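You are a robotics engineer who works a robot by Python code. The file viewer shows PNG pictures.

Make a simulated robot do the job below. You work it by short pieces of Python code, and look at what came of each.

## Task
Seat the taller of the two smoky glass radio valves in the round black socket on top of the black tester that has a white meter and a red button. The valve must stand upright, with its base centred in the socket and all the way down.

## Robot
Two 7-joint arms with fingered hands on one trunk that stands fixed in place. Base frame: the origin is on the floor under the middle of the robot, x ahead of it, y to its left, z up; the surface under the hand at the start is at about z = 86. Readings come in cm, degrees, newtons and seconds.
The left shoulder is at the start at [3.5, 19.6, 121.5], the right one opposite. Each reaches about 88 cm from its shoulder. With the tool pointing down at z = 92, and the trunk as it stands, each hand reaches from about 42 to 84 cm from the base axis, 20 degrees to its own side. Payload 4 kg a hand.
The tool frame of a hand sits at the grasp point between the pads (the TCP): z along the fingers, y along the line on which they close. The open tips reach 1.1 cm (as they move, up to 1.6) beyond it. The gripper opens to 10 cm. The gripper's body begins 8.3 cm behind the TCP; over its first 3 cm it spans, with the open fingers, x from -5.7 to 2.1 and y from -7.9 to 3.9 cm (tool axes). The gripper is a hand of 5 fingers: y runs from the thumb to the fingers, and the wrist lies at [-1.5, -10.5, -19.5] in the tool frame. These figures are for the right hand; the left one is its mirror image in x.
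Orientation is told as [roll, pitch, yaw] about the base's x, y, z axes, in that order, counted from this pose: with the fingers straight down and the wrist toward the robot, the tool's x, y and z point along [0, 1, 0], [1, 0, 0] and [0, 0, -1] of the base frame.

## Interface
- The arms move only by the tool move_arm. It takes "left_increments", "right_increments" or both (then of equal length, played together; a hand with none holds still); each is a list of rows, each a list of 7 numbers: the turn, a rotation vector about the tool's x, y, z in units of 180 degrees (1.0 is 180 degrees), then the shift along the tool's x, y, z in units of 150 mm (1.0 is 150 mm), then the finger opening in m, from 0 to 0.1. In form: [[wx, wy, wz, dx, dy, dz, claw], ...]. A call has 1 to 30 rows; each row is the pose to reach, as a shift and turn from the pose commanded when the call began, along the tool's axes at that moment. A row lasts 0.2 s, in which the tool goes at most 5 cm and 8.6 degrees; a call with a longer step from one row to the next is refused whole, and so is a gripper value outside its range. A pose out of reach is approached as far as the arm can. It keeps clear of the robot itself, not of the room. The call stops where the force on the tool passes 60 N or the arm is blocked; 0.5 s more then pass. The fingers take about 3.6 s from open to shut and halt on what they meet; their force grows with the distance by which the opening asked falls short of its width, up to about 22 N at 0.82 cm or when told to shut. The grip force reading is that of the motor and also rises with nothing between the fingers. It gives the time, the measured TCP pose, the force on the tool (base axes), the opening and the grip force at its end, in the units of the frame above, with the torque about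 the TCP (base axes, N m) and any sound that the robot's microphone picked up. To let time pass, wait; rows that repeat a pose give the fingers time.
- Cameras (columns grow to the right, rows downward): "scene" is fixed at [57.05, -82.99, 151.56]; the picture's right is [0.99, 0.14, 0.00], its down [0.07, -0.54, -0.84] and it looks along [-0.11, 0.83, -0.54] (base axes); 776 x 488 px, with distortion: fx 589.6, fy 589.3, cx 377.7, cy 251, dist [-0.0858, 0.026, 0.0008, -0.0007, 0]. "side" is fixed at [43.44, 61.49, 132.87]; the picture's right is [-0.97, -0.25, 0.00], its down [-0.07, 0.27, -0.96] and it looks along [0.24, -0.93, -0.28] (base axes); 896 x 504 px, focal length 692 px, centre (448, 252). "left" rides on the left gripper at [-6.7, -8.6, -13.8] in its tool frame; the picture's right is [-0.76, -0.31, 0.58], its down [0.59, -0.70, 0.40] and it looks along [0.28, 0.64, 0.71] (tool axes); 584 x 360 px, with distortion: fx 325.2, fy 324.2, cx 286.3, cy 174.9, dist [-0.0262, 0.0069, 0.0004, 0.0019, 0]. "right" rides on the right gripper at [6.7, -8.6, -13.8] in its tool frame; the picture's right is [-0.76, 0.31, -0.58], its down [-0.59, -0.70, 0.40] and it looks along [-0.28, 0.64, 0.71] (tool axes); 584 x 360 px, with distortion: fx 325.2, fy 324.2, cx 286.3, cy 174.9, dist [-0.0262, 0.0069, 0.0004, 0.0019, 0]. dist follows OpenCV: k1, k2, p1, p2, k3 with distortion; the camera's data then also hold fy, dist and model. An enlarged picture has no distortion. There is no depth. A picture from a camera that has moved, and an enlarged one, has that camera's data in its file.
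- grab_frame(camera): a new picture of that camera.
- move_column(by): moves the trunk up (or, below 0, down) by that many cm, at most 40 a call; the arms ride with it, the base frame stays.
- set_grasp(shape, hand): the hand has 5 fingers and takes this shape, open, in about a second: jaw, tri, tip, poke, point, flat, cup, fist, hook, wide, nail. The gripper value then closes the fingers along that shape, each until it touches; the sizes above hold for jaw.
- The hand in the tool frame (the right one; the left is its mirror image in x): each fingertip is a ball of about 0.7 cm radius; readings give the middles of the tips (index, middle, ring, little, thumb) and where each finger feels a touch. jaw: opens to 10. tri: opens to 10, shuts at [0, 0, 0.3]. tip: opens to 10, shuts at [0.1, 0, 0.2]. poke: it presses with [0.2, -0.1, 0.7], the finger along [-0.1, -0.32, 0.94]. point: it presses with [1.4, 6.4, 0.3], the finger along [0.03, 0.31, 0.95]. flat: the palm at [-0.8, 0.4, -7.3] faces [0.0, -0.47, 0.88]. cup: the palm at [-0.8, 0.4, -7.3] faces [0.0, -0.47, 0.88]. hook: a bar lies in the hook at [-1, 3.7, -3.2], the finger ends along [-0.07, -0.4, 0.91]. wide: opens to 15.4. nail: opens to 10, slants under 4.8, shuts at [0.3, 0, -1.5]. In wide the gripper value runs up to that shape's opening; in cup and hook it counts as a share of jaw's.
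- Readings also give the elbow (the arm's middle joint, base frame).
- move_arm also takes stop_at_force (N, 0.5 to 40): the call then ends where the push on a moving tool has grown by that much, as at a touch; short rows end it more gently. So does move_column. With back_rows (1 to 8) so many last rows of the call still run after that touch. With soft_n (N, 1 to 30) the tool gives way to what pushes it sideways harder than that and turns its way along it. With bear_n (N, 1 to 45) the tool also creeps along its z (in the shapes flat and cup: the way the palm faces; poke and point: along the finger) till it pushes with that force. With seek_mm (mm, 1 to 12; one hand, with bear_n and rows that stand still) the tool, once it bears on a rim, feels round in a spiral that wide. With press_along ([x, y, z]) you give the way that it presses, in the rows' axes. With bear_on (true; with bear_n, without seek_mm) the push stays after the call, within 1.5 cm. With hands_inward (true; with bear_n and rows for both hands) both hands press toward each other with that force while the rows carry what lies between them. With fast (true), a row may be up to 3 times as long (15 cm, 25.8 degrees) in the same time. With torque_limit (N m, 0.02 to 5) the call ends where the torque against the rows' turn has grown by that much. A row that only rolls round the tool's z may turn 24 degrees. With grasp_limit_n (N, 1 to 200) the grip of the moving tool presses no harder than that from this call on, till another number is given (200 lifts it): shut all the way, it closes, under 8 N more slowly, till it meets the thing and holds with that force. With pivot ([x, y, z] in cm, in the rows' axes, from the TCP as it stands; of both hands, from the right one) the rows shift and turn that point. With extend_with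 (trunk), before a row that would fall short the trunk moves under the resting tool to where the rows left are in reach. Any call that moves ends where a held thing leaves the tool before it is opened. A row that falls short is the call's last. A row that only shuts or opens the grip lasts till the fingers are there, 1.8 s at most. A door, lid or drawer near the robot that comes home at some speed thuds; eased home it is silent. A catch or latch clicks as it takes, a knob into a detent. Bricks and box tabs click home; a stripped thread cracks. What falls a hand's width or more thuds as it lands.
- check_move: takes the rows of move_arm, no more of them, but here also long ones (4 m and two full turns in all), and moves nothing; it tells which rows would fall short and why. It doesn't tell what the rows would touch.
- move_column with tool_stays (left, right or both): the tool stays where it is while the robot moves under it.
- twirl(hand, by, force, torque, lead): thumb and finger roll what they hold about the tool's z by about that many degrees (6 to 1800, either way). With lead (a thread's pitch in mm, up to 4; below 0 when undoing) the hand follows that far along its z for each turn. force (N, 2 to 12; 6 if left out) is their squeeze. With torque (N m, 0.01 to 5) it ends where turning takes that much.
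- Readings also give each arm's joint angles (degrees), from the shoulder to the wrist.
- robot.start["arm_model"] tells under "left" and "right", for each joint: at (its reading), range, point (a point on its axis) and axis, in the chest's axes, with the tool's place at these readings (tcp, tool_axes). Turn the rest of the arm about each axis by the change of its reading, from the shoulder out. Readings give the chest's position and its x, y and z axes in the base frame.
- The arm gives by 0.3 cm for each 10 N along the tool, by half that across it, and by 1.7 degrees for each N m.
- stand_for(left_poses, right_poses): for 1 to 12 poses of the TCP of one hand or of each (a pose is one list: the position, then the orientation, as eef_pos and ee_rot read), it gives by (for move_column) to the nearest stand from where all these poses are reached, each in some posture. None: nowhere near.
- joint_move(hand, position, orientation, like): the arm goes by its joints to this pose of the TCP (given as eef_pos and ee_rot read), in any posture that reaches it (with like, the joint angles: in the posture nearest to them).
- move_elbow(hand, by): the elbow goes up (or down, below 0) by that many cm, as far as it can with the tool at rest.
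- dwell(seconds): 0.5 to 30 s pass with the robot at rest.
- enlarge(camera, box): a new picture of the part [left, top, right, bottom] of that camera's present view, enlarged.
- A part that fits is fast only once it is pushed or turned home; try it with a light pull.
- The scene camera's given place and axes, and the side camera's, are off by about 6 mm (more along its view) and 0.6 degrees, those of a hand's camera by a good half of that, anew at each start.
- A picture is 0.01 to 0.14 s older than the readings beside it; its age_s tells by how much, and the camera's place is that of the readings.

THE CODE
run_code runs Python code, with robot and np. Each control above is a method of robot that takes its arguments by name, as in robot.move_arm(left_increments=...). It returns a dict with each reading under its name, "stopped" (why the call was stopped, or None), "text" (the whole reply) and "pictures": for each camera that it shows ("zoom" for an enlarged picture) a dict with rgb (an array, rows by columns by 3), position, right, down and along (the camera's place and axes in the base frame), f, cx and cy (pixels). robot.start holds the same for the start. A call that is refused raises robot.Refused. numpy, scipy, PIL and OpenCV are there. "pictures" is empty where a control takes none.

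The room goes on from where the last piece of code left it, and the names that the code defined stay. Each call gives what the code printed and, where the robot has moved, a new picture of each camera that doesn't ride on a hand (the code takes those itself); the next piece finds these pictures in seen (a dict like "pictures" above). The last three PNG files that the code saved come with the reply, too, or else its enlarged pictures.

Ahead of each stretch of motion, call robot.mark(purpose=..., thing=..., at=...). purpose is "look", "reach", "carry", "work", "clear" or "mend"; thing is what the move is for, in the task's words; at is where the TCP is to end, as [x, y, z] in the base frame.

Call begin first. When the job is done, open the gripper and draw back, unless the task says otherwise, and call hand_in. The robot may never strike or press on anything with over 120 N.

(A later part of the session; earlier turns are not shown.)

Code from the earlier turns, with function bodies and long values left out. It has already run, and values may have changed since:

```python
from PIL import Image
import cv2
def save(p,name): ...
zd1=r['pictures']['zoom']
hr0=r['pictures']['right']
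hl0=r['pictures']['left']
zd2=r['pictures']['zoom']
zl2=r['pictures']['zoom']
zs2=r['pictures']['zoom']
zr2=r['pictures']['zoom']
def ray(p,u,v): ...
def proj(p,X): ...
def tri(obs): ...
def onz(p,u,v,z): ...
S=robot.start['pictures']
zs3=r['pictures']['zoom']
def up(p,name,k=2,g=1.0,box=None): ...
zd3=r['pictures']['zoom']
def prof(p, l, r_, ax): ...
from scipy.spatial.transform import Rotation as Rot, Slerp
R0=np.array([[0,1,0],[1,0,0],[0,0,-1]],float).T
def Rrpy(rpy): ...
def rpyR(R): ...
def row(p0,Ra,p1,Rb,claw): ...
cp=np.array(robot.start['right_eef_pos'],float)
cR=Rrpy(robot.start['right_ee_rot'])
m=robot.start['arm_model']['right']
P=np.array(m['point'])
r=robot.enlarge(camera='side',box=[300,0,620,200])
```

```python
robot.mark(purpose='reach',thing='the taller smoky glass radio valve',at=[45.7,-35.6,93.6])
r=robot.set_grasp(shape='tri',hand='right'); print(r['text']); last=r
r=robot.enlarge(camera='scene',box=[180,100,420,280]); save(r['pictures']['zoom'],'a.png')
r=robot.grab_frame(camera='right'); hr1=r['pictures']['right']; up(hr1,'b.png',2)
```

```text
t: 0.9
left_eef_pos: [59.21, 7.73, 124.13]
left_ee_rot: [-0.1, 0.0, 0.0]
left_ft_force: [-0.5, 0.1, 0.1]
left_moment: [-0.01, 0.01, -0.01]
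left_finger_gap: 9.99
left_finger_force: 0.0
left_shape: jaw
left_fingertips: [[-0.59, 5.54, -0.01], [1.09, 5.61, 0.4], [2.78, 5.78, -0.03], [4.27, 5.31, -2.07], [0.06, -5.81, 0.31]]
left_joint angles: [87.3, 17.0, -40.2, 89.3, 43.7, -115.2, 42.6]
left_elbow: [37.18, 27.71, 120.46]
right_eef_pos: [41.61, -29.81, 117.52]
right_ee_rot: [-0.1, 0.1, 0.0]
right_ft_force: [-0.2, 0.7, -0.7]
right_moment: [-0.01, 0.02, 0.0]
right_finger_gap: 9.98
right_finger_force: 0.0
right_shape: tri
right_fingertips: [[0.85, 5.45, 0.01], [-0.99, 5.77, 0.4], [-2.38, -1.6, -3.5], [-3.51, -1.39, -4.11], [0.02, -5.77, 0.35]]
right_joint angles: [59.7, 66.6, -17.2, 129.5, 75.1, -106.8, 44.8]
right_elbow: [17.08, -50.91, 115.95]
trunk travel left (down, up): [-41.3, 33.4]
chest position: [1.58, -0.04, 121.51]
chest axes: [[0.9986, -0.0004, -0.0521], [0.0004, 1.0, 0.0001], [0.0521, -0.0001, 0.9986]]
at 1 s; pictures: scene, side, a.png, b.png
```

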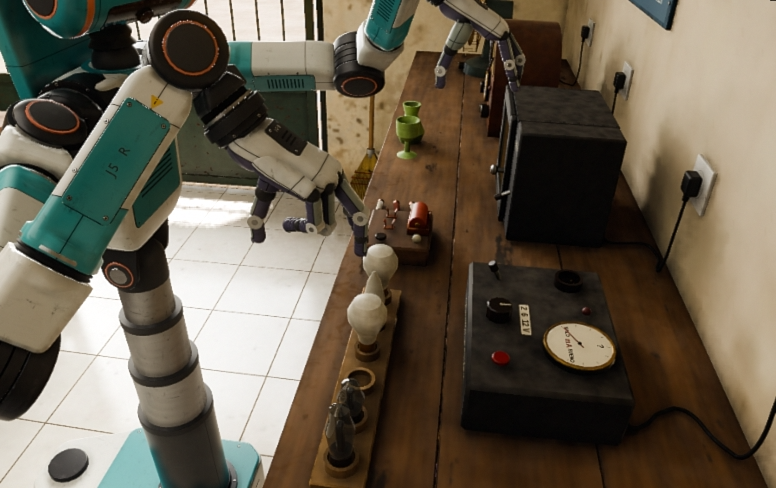

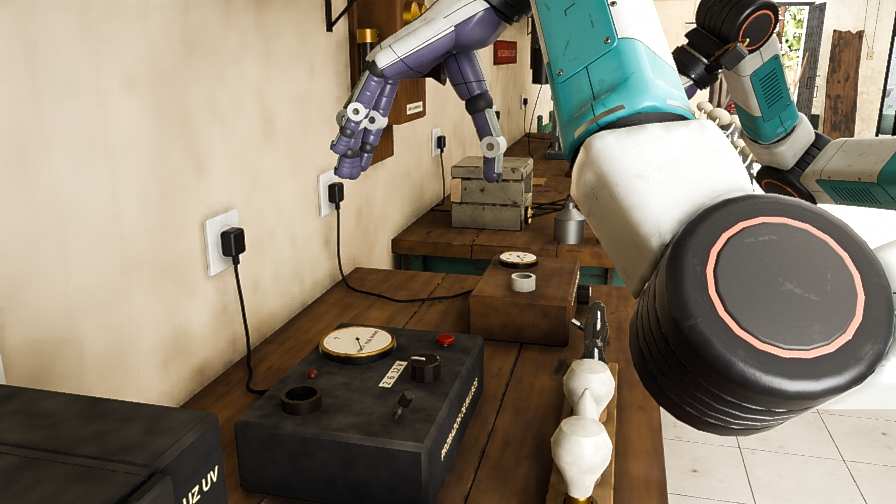

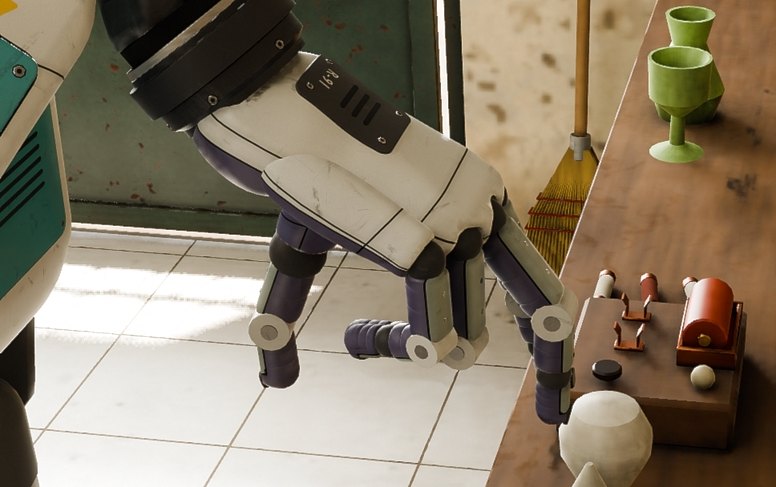

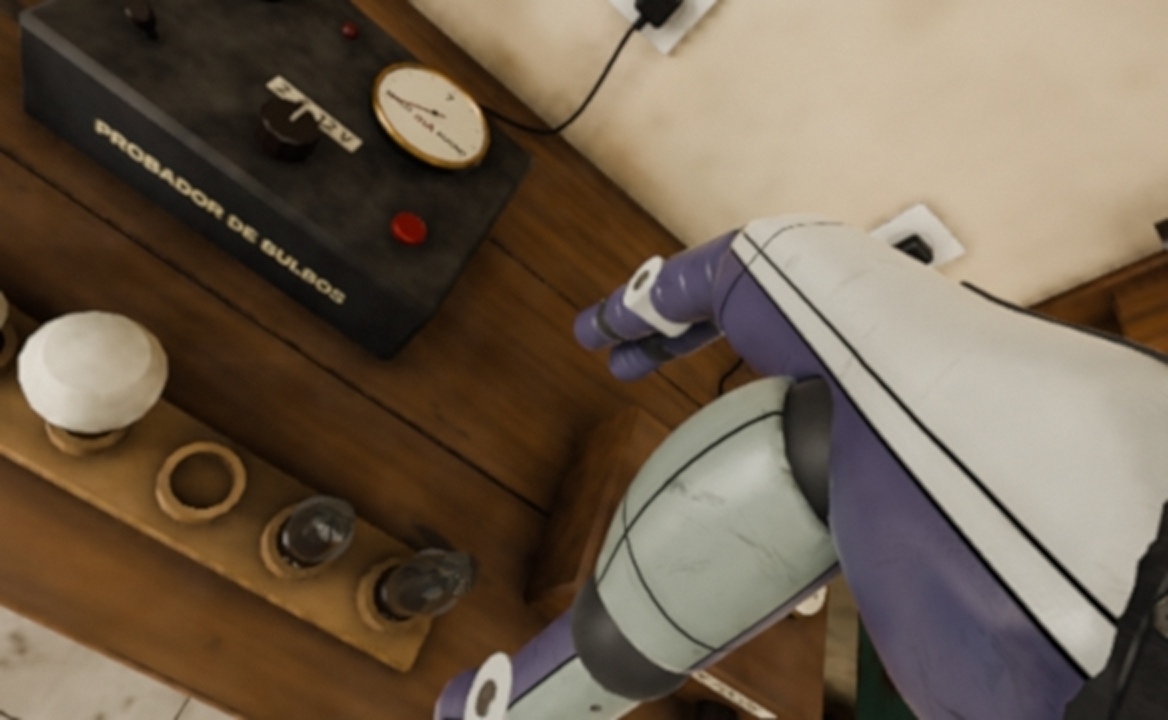

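```python
c=onz(zd1,316,278,85.6); print('brown box corner',c, prof(zd1,(330,100),(331,100),c[:2]))
print('bulb1',tri([(S['scene'],367,301),(S['side'],589,366),(hr0,44,177)]))
print('bulb2',tri([(S['scene'],381,250),(S['side'],581,427)]))
print('knob',tri([(S['scene'],499,304),(S['side'],425,360),(hl0,555,158)]))
print('toggle',tri([(S['scene'],493,264),(S['side'],407,397),(hl0,475,215)]))
print('meter',tri([(S['scene'],580,344),(S['side'],357,340),(hl0,531,75),(hr0,216,57)]))
print('UV box corner',tri([(S['scene'],627,141),(S['side'],0,385)]), onz(S['scene'],505,240,85.6),onz(S['scene'],603,245,85.6))
r=robot.enlarge(camera='side',box=[440,230,660,380]); save(r['pictures']['zoom'],'a.png')
r=robot.enlarge(camera='right',box=[200,130,400,360]); zr3=r['pictures']['zoom']
def draw(p,pts,name,k=2,g=1.0,lines=()):
    a=np.array(p['rgb']).astype(float)/255
    a=cv2.resize((a**g*255).astype(np.uint8),None,fx=k,fy=k,interpolation=cv2.INTER_CUBIC)
    for X in pts:
        u=(proj(p,X)[0]+0.5)*k-0.5; cv2.drawMarker(a,(int(round(u[0])),int(round(u[1]))),(0,255,0),cv2.MARKER_CROSS,12,1)
    for L,col in lines:
        u=(proj(p,L)+0.5)*k-0.5; cv2.polylines(a,[np.round(u*16).astype(np.int32)],True,col,1,cv2.LINE_AA,4)
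    Image.fromarray(a).save(name)
def tipsW(r):
    return np.array(r['right_eef_pos'])+np.array(r['right_fingertips'])@Rrpy(r['right_ee_rot']).T
draw(zr3,tipsW(last),'b.png')
r=robot.enlarge(camera='scene',box=[230,170,390,270]); zs5=r['pictures']['zoom']; draw(zs5,tipsW(last),'c.png',1.5)
```

```text
brown box corner [ 50.27645666 -46.90632931  85.6       ] (array([ 50.08, -46.92,  93.15]), np.float64(0.04))
bulb1 (array([ 45.63, -14.52,  97.4 ]), [0.39, 0.15, 0.52])
bulb2 (array([45.95, -0.22, 97.53]), [0.23, 0.23])
knob (array([ 65.23, -12.15,  97.16]), [0.31, 0.18, 0.13])
toggle (array([64.42, -2.12, 97.5 ]), [0.45, 0.26, 0.19])
meter (array([ 76.33, -18.31,  95.85]), [0.51, 0.07, 0.28, 0.36])
UV box corner (array([ 88.66,  23.84, 109.31]), [0.91, 0.91]) [69.36132504 25.5425196  85.6       ] [90.03753142 26.43723847 85.6       ]
at 1 s; pictures: a.png, b.png, c.png
```

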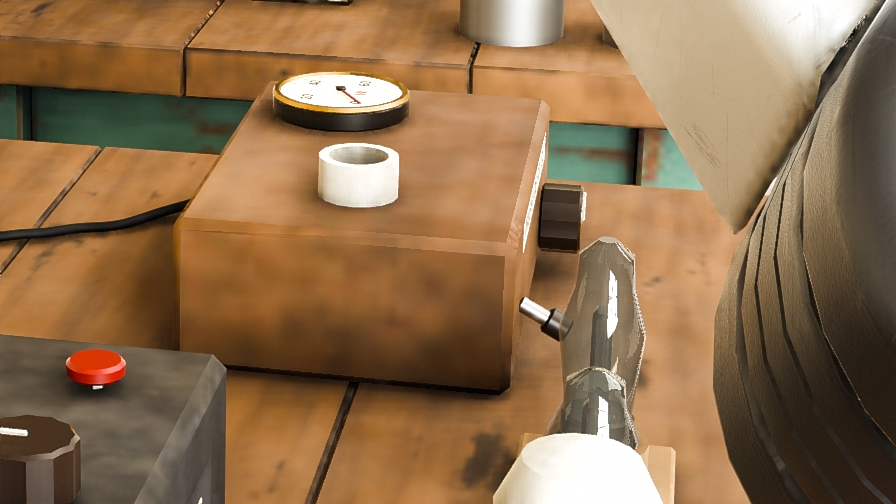

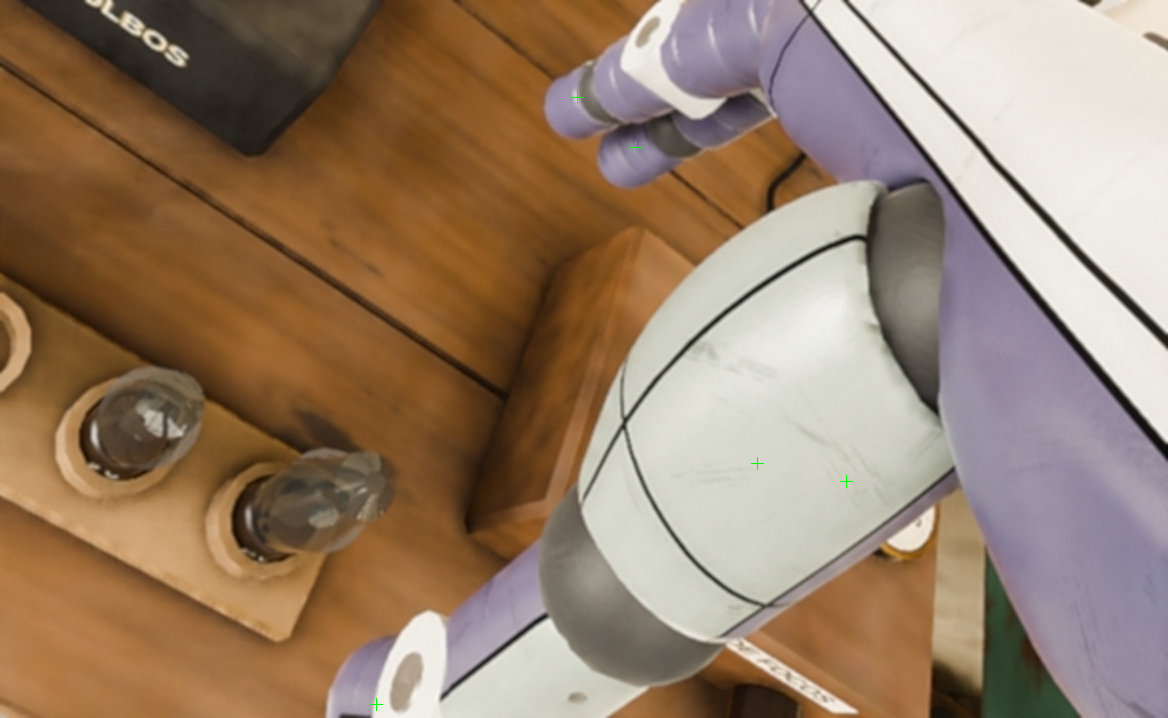

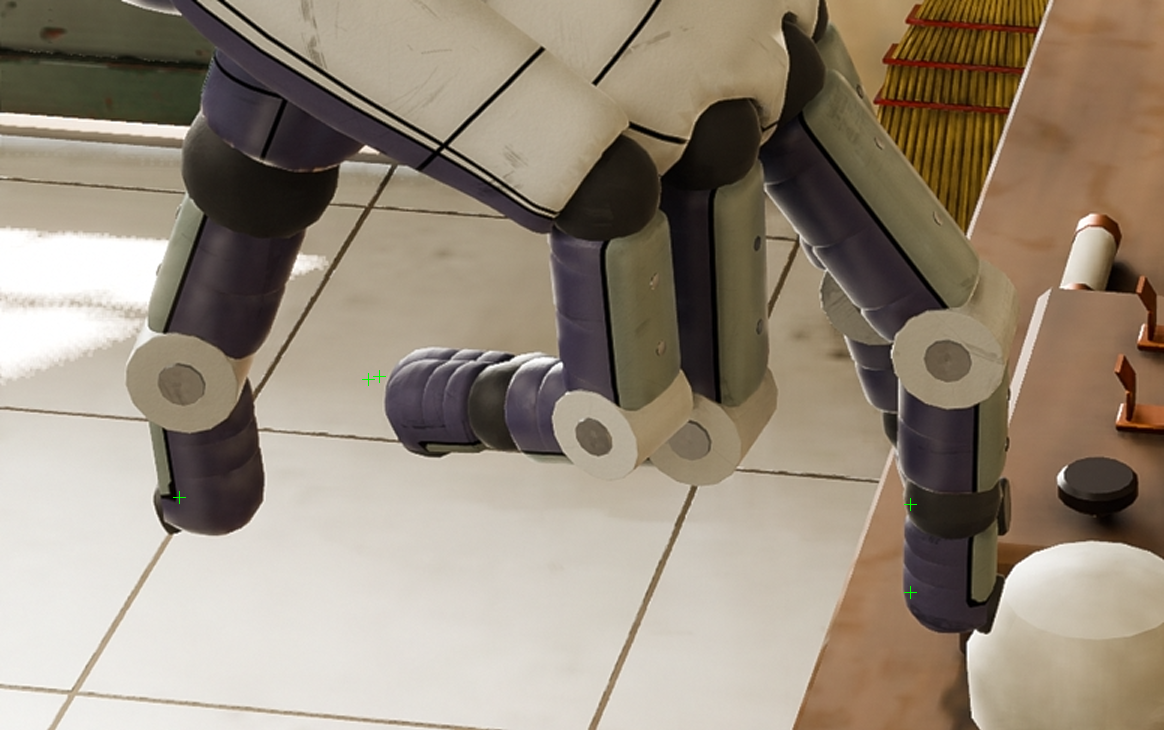

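```python
def tipsL(r):
    return np.array(r['left_eef_pos'])+np.array(r['left_fingertips'])@Rrpy(r['left_ee_rot']).T
r=robot.enlarge(camera='side',box=[320,95,520,200]); zd5=r['pictures']['zoom']; draw(zd5,tipsL(last),'a.png',1.5)
r=robot.enlarge(camera='left',box=[205,130,310,205]); zl5=r['pictures']['zoom']; draw(zl5,tipsL(last),'b.png',2)
r=robot.enlarge(camera='right',box=[265,130,370,200]); zr5=r['pictures']['zoom']; draw(zr5,tipsW(last),'c.png',2)
```

```text
at 1 s; pictures: a.png, b.png, c.png
```

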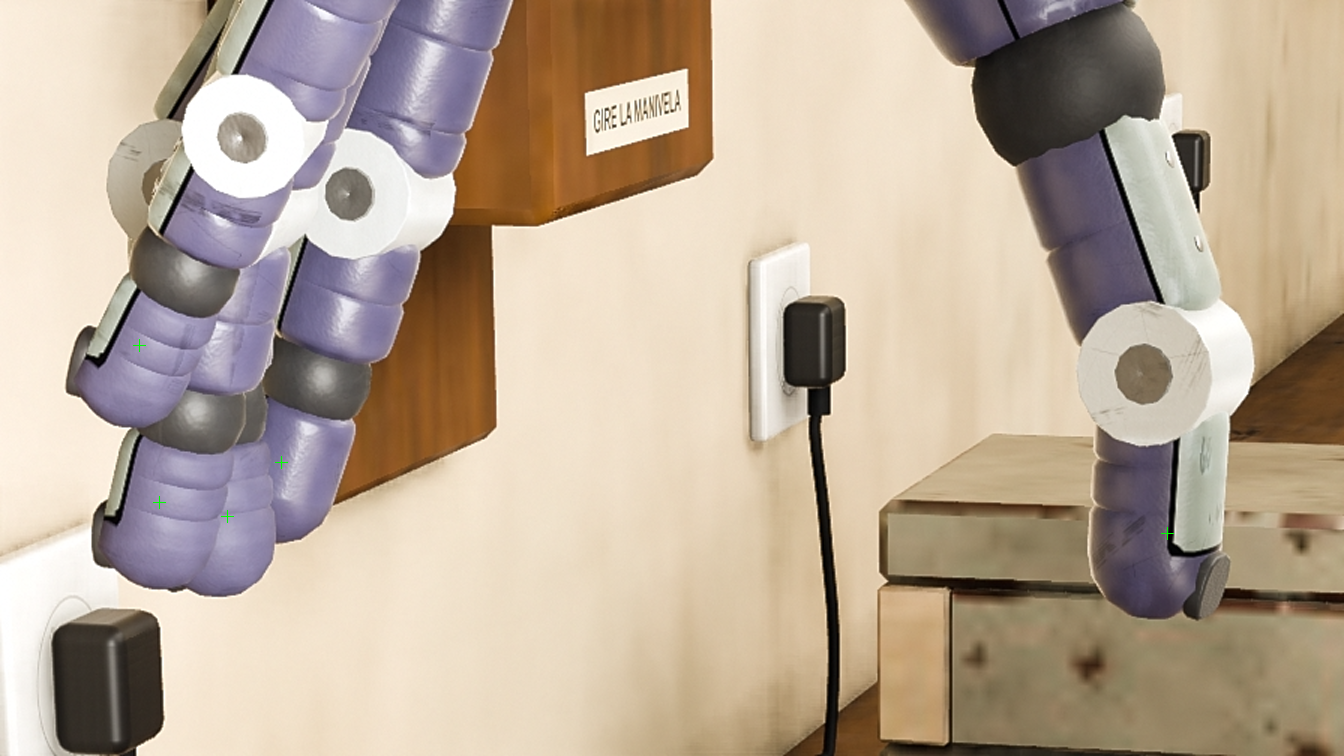

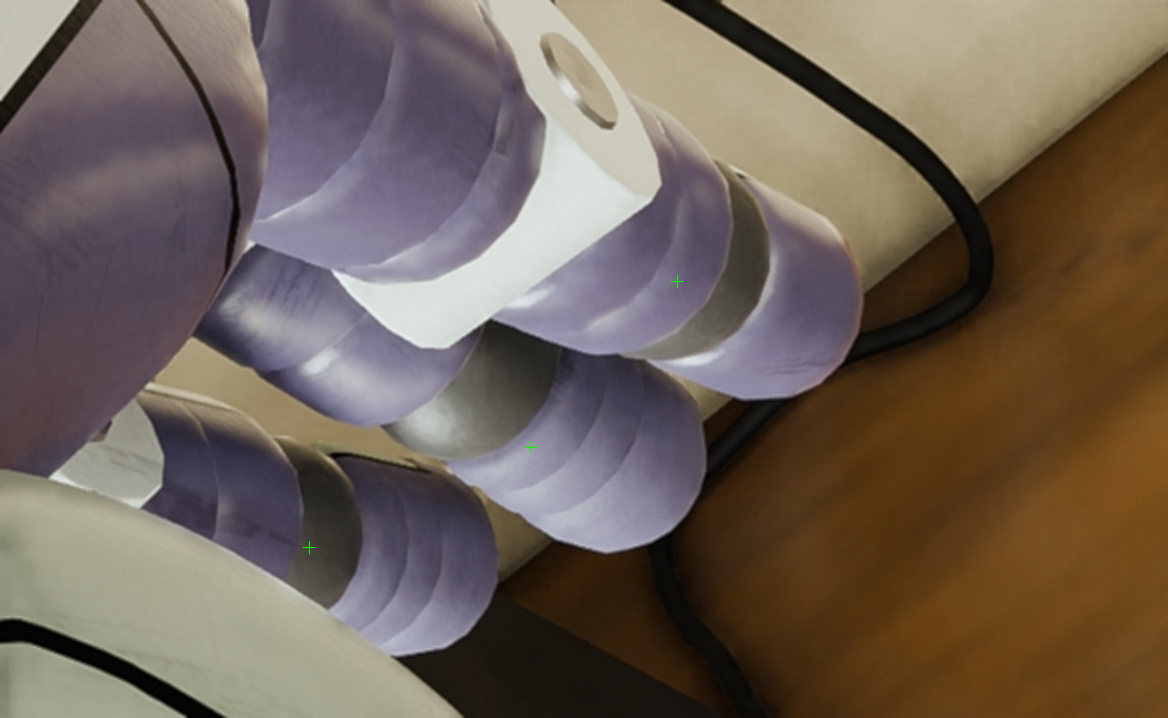

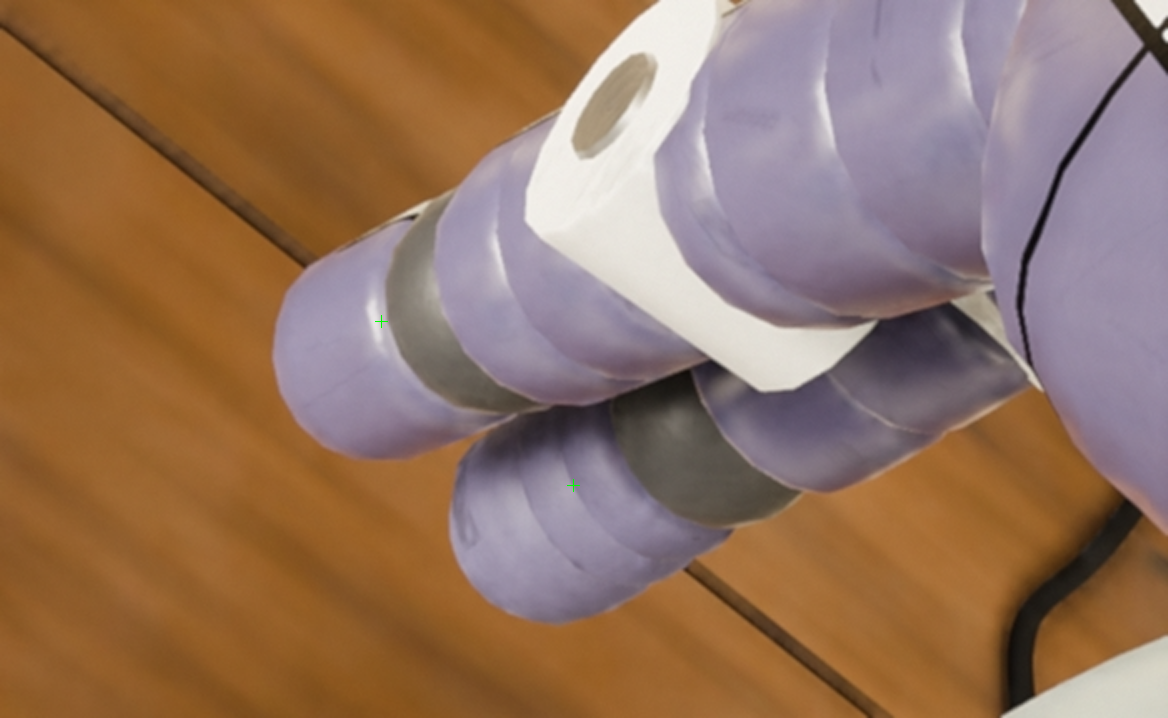

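```python
from scipy.optimize import least_squares
cams=['scene','side','left','right']
def corr(p,x):
    # x: 3 rot (rad, camera axes) + 3 shift (cm, camera axes)
    C=np.stack([p['right'],p['down'],p['along']],1); U,_,Vt=np.linalg.svd(C); C=U@Vt
    C2=C@Rot.from_rotvec(x[:3]).as_matrix()
    q=dict(p); q['right'],q['down'],q['along']=C2.T; q['position']=np.array(p['position'])+C@x[3:]
    return q
def un(u,v,k): return ((u+0.5)/k-0.5,(v+0.5)/k-0.5)
TL=tipsL(last);TR=tipsW(last)
known=[('side',zd5,un(1147,560,1.5),TL[4]),('side',zd5,un(160,532,1.5),TL[2]),('side',zd5,un(219,541,1.5),TL[1]),('side',zd5,un(134,372,1.5),TL[3]),
('left',zl5,un(760,298,2),TL[0]),('left',zl5,un(604,449,2),TL[1]),('left',zl5,un(398,556,2),TL[2]),
('right',zr5,un(377,355,2),TR[0]),('right',zr5,un(553,520,2),TR[1]),
('scene',zs5,un(216,487,1.5),TR[4]),('scene',zs5,un(950,588,1.5),TR[1])]
land={'socket':[('left',zl2,(257,163),.04),('scene',zs2,(390,219),.04),('side',zd2,(458,199),.04)],
'top':[('scene',zs3,un(716,85,2),.04),('side',zd3,un(655,83,1.5),.04),('right',zr2,(435,131),.04)],
'ring':[('scene',zs3,un(738,700,2),.08),('right',zr2,(226,205),.15)],
'bulb':[('scene',S['scene'],(367,301),.4),('side',S['side'],(589,366),.4),('right',hr0,(44,177),.4)],
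'lamp':[('scene',zs2,(530,488),.15),('side',zd2,(549,42),.1),('left',hl0,(454,114),.2)],
}
def BA():
    names=list(land); X0=[tri([(o[1],*o[2]) for o in land[n]])[0] for n in names]
    def res(z):
        out=[]
        cx={c:z[6*i:6*i+6] for i,c in enumerate(cams)}
        for c in cams:
            k=1 if c in('scene','side') else 0.6
            out+=list(cx[c][:3]/np.radians(0.4*k))+list(cx[c][3:]/(np.array([.35,.35,.6])*k))
        def e(c,p,uv,X,s):
            q=corr(p,cx[c]); dist=(X-q['position'])@q['along']
            return list((proj(q,X)[0]-uv)*dist/p['f']/s)
        for c,p,uv,X in known: out+=e(c,p,uv,X,0.1)
        for i,n in enumerate(names):
            for c,p,uv,s in land[n]: out+=e(c,p,uv,z[24+3*i:27+3*i],s)
        return np.array(out)
    s=least_squares(res,np.concatenate([np.zeros(24)]+X0))
    cov=np.linalg.inv(s.jac.T@s.jac); sd=np.sqrt(np.diag(cov))
    CX={c:s.x[6*i:6*i+6] for i,c in enumerate(cams)}
    for c in cams: print(c,np.degrees(CX[c][:3]).round(2),CX[c][3:].round(2))
    LM={n:s.x[24+3*i:27+3*i] for i,n in enumerate(names)}
    for i,n in enumerate(names): print(n,LM[n].round(2),sd[24+3*i:27+3*i].round(2))
    print('cost',s.cost,'max',np.abs(s.fun[24:]).max())
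    return CX,LM
CX,LM=BA()
# more shared landmarks: the meter's hub
Z={}
ims=[]
for c,p in [('scene',S['scene']),('side',S['side']),('left',hl0),('right',hr1)]:
    u,v=proj(p,np.array([76.33,-18.31,95.85]))[0]
    w=p['rgb'].shape[1]/12;h=p['rgb'].shape[0]/12
    Z[c]=robot.enlarge(camera=c,box=[int(u-w),int(v-h),int(u+w),int(v+h)])['pictures']['zoom']
    a=Z[c]['rgb'];H,W=a.shape[:2]; print(c,W//2-280,H//2-175)
    ims.append(a[H//2-175:H//2+175,W//2-280:W//2+280])
Image.fromarray(np.vstack([np.hstack(ims[:2]),np.hstack(ims[2:])]).astype(np.uint8)).save('a.png')
```

```text
scene [ 0.06 -0.27 -0.54] [-0.23  0.08  0.17]
side [0.1  0.03 0.23] [ 0.09 -0.12 -0.66]
left [-0.03 -0.06  0.1 ] [-0.44 -0.06 -0.47]
right [-0.02  0.04 -0.02] [ 0.04 -0.17 -0.25]
socket [76.58 -2.04 96.46] [0.13 0.14 0.17]
top [ 45.51 -35.67  98.21] [0.09 0.1  0.15]
ring [ 45.41 -35.58  88.34] [0.13 0.16 0.27]
bulb [ 45.37 -14.49  97.55] [0.24 0.34 0.34]
lamp [78.6  -9.01 95.2 ] [0.16 0.19 0.2 ]
cost 9.124249188160585 max 0.8242624339916329
scene 108 68
side 168 77
left 12 4
right 12 4
at 1 s; pictures: a.png
```

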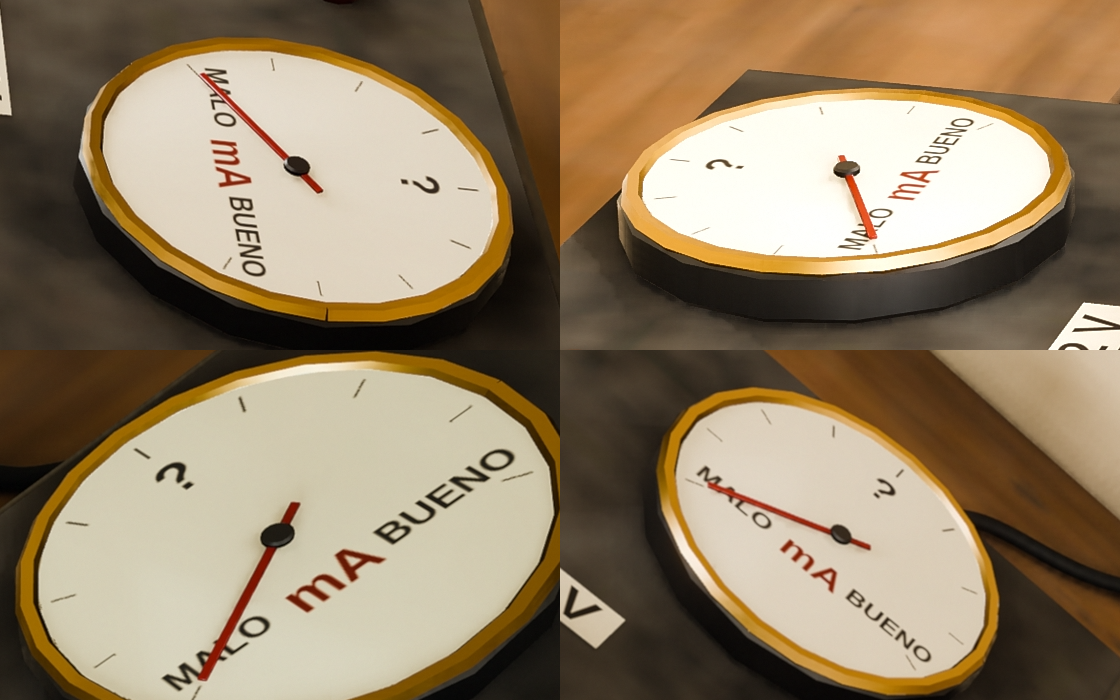

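```python
land['hub']=[('scene',Z['scene'],(297+108,164.5+68),.04),('side',Z['side'],(846.5-560+168,168+77),.04),('left',Z['left'],(277+12,534.5-350+4),.04),('right',Z['right'],(841-560+12,533.5-350+4),.04)]
CX,LM=BA()
cmdP=np.array(last['right_eef_pos'],float); cmdR=Rrpy(last['right_ee_rot']); cmdC=0.1
from scipy.interpolate import CubicSpline
def plan(pts,R1,claw,n,rot_end=1.0,rot_start=0.0,ease=True):
    # Bezier through control points from the commanded pose
    Pn=np.array([cmdP]+[np.array(p,float) for p in pts])
    def bez(t):
        Q=Pn.copy()
        while len(Q)>1: Q=Q[:-1]*(1-t)+Q[1:]*t
        return Q[0]
    T=np.linspace(0,1,300);B=np.array([bez(t) for t in T]);L=np.r_[0,np.cumsum(np.linalg.norm(np.diff(B,axis=0),axis=1))]+T*1e-6
    sl=Slerp([0,1],Rot.from_matrix([cmdR,R1]));rows=[];W=[]
    for i in range(1,n+1):
        s=i/n; s=(0.5-0.5*np.cos(np.pi*s))*0.8+0.2*s if ease else s
        p=bez(np.interp(s*L[-1],L,T)); a=float(np.clip((s-rot_start)/(rot_end-rot_start),0,1))
        rows.append(row(cmdP,cmdR,p,sl(a).as_matrix(),claw));W.append(p)
    return rows,np.array(W)
def show(r):
    for k in ['t','stopped','right_eef_pos','right_ee_rot','right_ft_force','right_moment','right_finger_gap','right_finger_force','right_fingertips','right_joint angles','right_elbow']: print(k,r.get(k))
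    for l in r['text'].split('\n'):
        if not l.startswith(('left_','t:','trunk','chest')) and not any(l.startswith(k+':') for k in ['right_eef_pos','right_ee_rot','right_ft_force','right_moment','right_finger_gap','right_finger_force','right_fingertips','right_joint angles','right_elbow','right_shape']): print('>',l)
Rg=Rrpy([15,0,-5])
rows,W=plan([[45.45,-35.65,109],[45.45,-35.65,101]],Rg,0.065,9,rot_end=0.85)
print(W.round(1))
print(robot.check_move(right_increments=rows+[row(cmdP,cmdR,p,R,0.065) for p,R in [([45.45,-35.65,93.7],Rg),([46,-35.3,106],Rg),([62,-20,109],Rg),([76.6,-2.1,106],Rrpy([15,0,0])),([76.6,-2.1,101],Rrpy([15,0,0]))]])['text'])
```

```text
scene [-0.03 -0.26 -0.43] [-0.23  0.01  0.22]
side [-0.    0.02  0.13] [ 0.11 -0.22 -0.68]
left [-0.02 -0.02  0.18] [-0.45 -0.05 -0.62]
right [0.06 0.08 0.05] [ 0.03 -0.15 -0.48]
socket [76.58 -2.11 96.34] [0.12 0.1  0.14]
top [ 45.48 -35.66  98.16] [0.08 0.1  0.13]
ring [ 45.36 -35.56  88.26] [0.12 0.16 0.24]
bulb [ 45.33 -14.41  97.51] [0.24 0.32 0.34]
lamp [78.6  -9.08 95.07] [0.15 0.16 0.17]
hub [ 76.09 -18.11  96.36] [0.12 0.12 0.13]
cost 10.150600554727436 max 0.7851217163008652
[[ 41.9 -30.3 116.9]
 [ 42.5 -31.1 115.5]
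 [ 43.2 -32.2 113.6]
 [ 44.  -33.4 111.2]
 [ 44.6 -34.4 108.5]
 [ 45.1 -35.1 105.8]
 [ 45.4 -35.5 103.5]
 [ 45.4 -35.6 101.8]
 [ 45.4 -35.6 101. ]]
every row is in reach
right fingertips at the last pose, as now bent (base frame): [[82.2, -1.2, 101.3], [82.4, -2.8, 100.5], [75.1, -5.3, 103.8], [75.3, -6.6, 104.3], [70.9, -2.0, 100.8]]
at 1 s; pictures: scene, side
```

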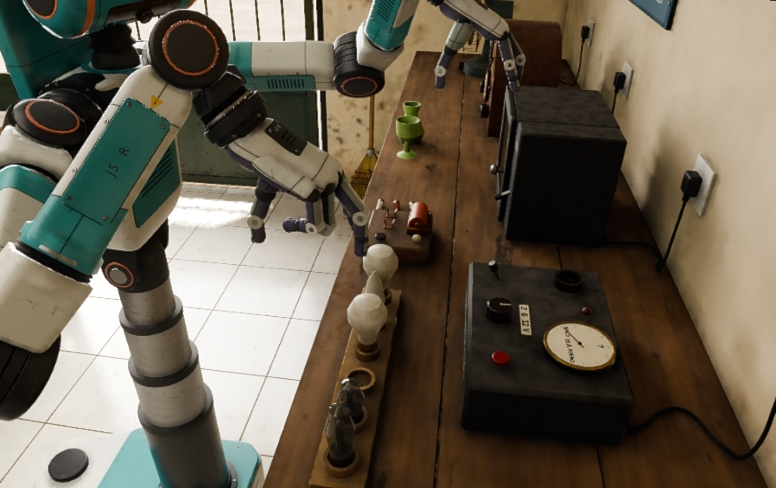

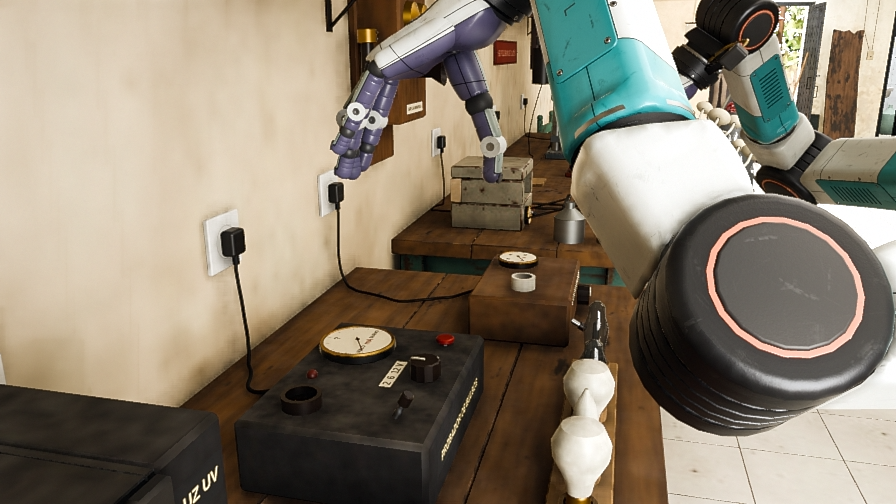

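```python
def go(pts,R1,claw,n,rot_end=1.0,rot_start=0.0,ease=True,**kw):
    global cmdP,cmdR,cmdC,last
    rows,W=plan(pts,R1,claw,n,rot_end,rot_start,ease)
    r=robot.move_arm(right_increments=rows,**kw); last=r; cmdC=claw
    if r['stopped'] is None and 'bear_n' not in kw: cmdP=W[-1].copy(); cmdR=R1
    else: cmdP=np.array(r['right_eef_pos'],float); cmdR=Rrpy(r['right_ee_rot'])
    show(r); return r
def zoom(c,X,half,p=None):
    if p is None: p=S[c] if c in S else robot.grab_frame(camera=c)['pictures'][c]
    u,v=proj(p,np.array(X,float))[0]; H,Wd=p['rgb'].shape[:2]
    h=half*p['f']/((np.array(X)-p['position'])@p['along']); w=h*Wd/H
    return robot.enlarge(camera=c,box=[int(max(0,u-w)),int(max(0,v-h)),int(min(Wd,u+w)),int(min(H,v+h))])['pictures']['zoom']
robot.mark(purpose='reach',thing='the taller smoky glass radio valve',at=[45.5,-35.65,93.8])
r=go([[45.47,-35.65,109],[45.47,-35.65,100.5]],Rg,0.058,9,rot_end=0.85)
pre=last
a1=zoom('scene',[45.5,-35.65,98],7); draw(corr(a1,CX['scene']),list(tipsW(last))+[LM['top']],'a.png',1.5,0.7)
a2=zoom('side',[45.5,-35.65,98],7); draw(corr(a2,CX['side']),list(tipsW(last))+[LM['top']],'b.png',1.5)
a3=zoom('right',[45.5,-35.65,96],7); draw(corr(a3,CX['right']),list(tipsW(last))+[LM['top']],'c.png',2)
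```

```text
t 3.4
stopped None
right_eef_pos [45.38, -35.78, 100.31]
right_ee_rot [14.8, 0.0, -5.3]
right_ft_force [-0.1, 1.0, 0.6]
right_moment [0.04, 0.0, 0.02]
right_finger_gap 5.88
right_finger_force 0.1
right_fingertips [[0.92, 3.53, 0.44], [-0.93, 3.54, 0.33], [-2.22, -1.73, -4.07], [-3.38, -1.59, -4.83], [0.0, -3.69, 0.33]]
right_joint angles [21.9, 94.8, -26.7, 121.3, 75.2, -43.7, 46.9]
right_elbow [5.51, -53.71, 123.54]
> right joints allow a turn about the tool's z of: [140.0, -200.0]
at 3 s; pictures: scene, side, a.png, b.png, c.png
```

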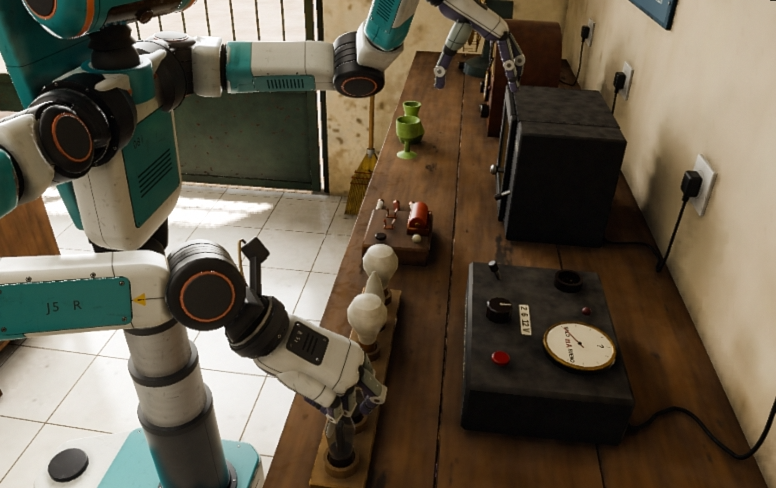

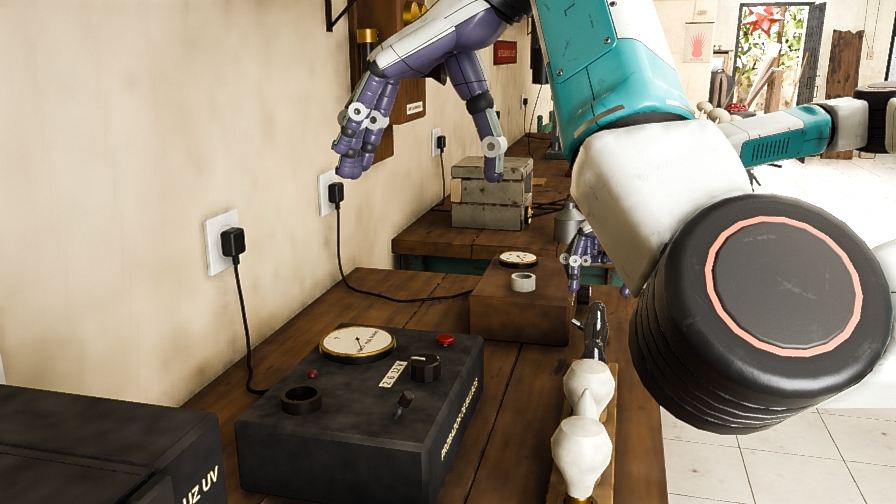

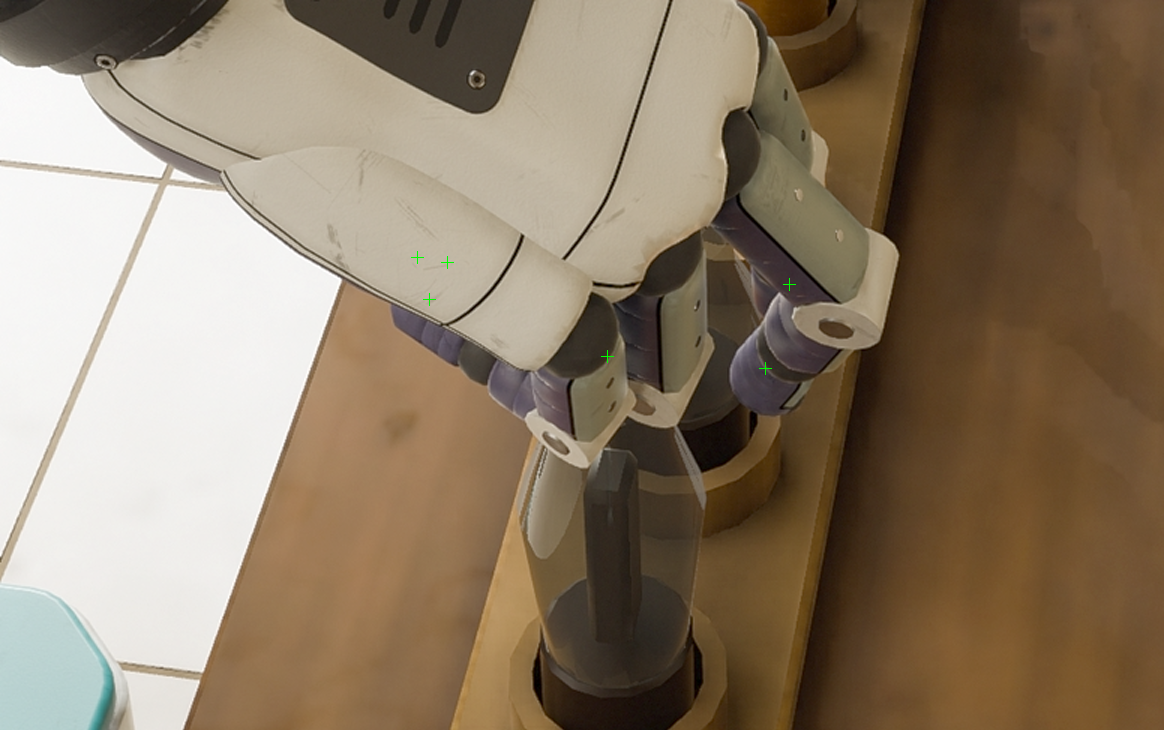

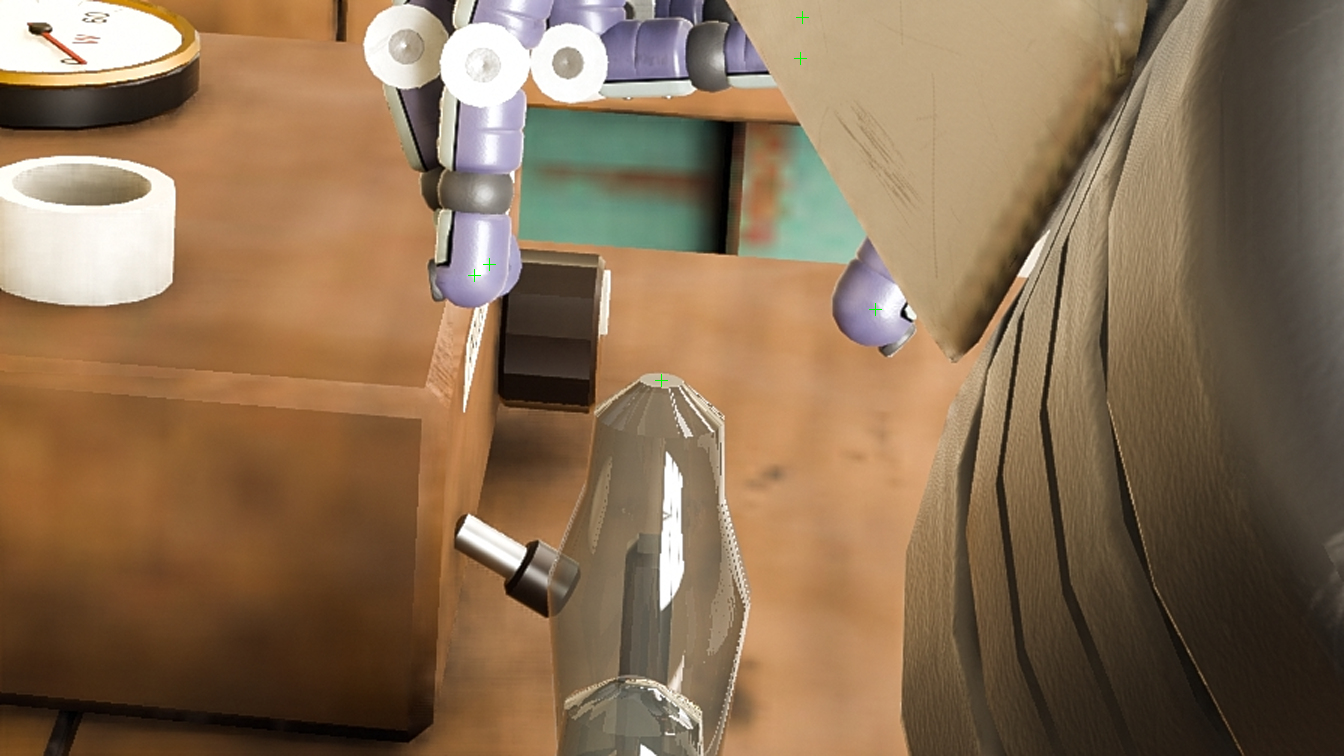

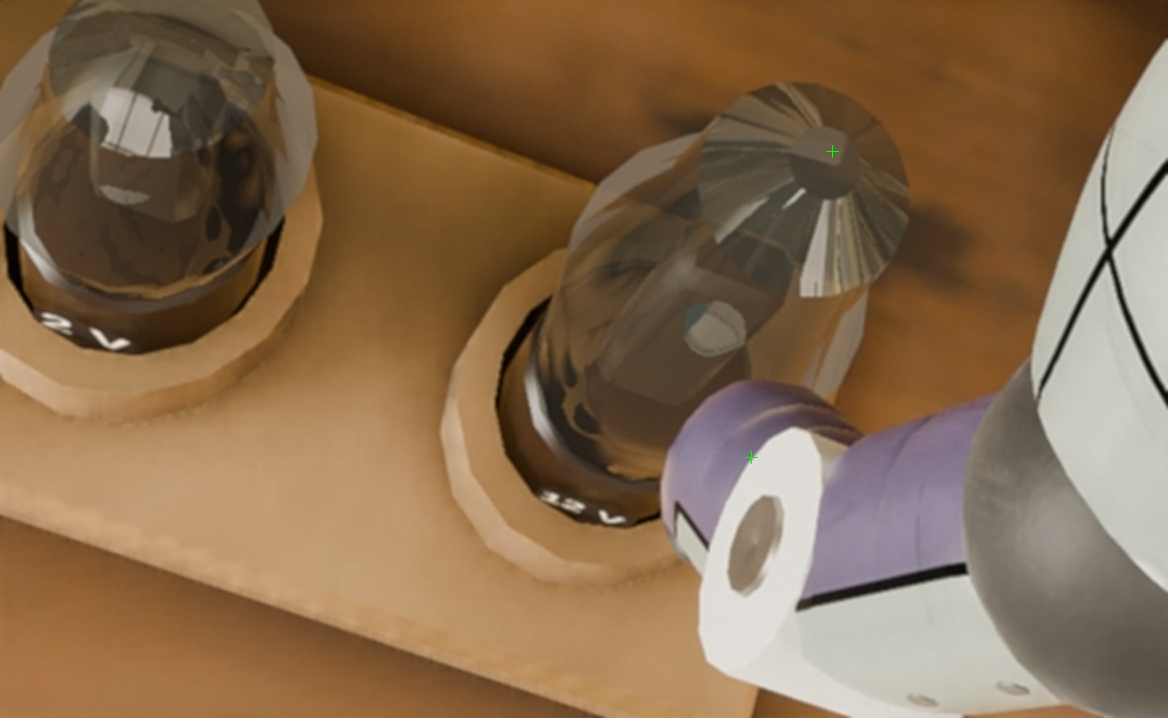

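```python
T=tipsW(pre)
known+=[('side',a2,un(470,275,1.5),T[0]),('side',a2,un(872,307,1.5),T[4]),('scene',a1,un(766,379,1.5),T[1]),('right',a3,un(762,480,2),T[4])]
land['top'].append(('right',a3,un(825,163,2),.04))
CX,LM=BA()
V=LM['top'].copy()
off=np.array(last['right_eef_pos'])-cmdP; print('off',off)
tgt=np.array([V[0]-0.04,V[1]-0.1,V[2]-4.45]); print(tgt)
```

```text
scene [ 0.01 -0.21 -0.35] [-0.32  0.02  0.43]
side [-0.05  0.1   0.12] [ 0.04 -0.27 -0.64]
left [-0.05 -0.01  0.26] [-0.45 -0.05 -0.63]
right [-0.11 -0.04  0.15] [ 0.03 -0.29 -0.46]
socket [76.52 -2.09 96.35] [0.1  0.09 0.11]
top [ 45.42 -35.54  98.17] [0.05 0.06 0.06]
ring [ 45.31 -35.43  88.29] [0.09 0.13 0.19]
bulb [ 45.32 -14.33  97.54] [0.24 0.31 0.33]
lamp [78.53 -9.06 95.08] [0.13 0.15 0.15]
hub [ 76.01 -18.08  96.36] [0.09 0.1  0.1 ]
cost 14.171617195307476 max 1.108113521202614
off [-0.09 -0.13 -0.19]
[ 45.3821012  -35.64477832  93.72420184]
at 3 s; pictures: none, as the robot has not moved
```

```python
robot.mark(purpose='reach',thing='the taller smoky glass radio valve',at=[round(float(x),1) for x in tgt])
r=go([tgt-0.7*off],Rg,0.05,6)
b2=zoom('side',[45.5,-35.65,95],7); draw(corr(b2,CX['side']),list(tipsW(last))+[LM['top']],'b.png',1.5)
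b3=zoom('right',[45.5,-35.65,94],6); draw(corr(b3,CX['right']),list(tipsW(last))+[LM['top']],'c.png',2)
print(tipsW(last).round(2))
```

```text
t 5.2
stopped None
right_eef_pos [45.63, -35.64, 93.8]
right_ee_rot [15.3, 0.1, -5.0]
right_ft_force [-0.3, 0.1, 1.2]
right_moment [0.03, -0.01, 0.04]
right_finger_gap 5.08
right_finger_force 0.0
right_fingertips [[0.83, 3.22, 0.41], [-0.91, 3.19, 0.36], [-2.38, -1.71, -4.13], [-3.38, -1.62, -4.82], [0.01, -3.33, 0.42]]
right_joint angles [17.6, 89.7, -31.2, 118.8, 65.5, -38.3, 49.5]
right_elbow [6.53, -53.77, 120.67]
> right joints allow a turn about the tool's z of: [140.0, -10.0]
[[ 48.92 -35.02  93.62]
 [ 48.74 -36.7   93.21]
 [ 43.64 -38.86  97.16]
 [ 43.63 -40.01  97.56]
 [ 42.32 -35.23  93.4 ]]
at 5 s; pictures: scene, side, b.png, c.png
```

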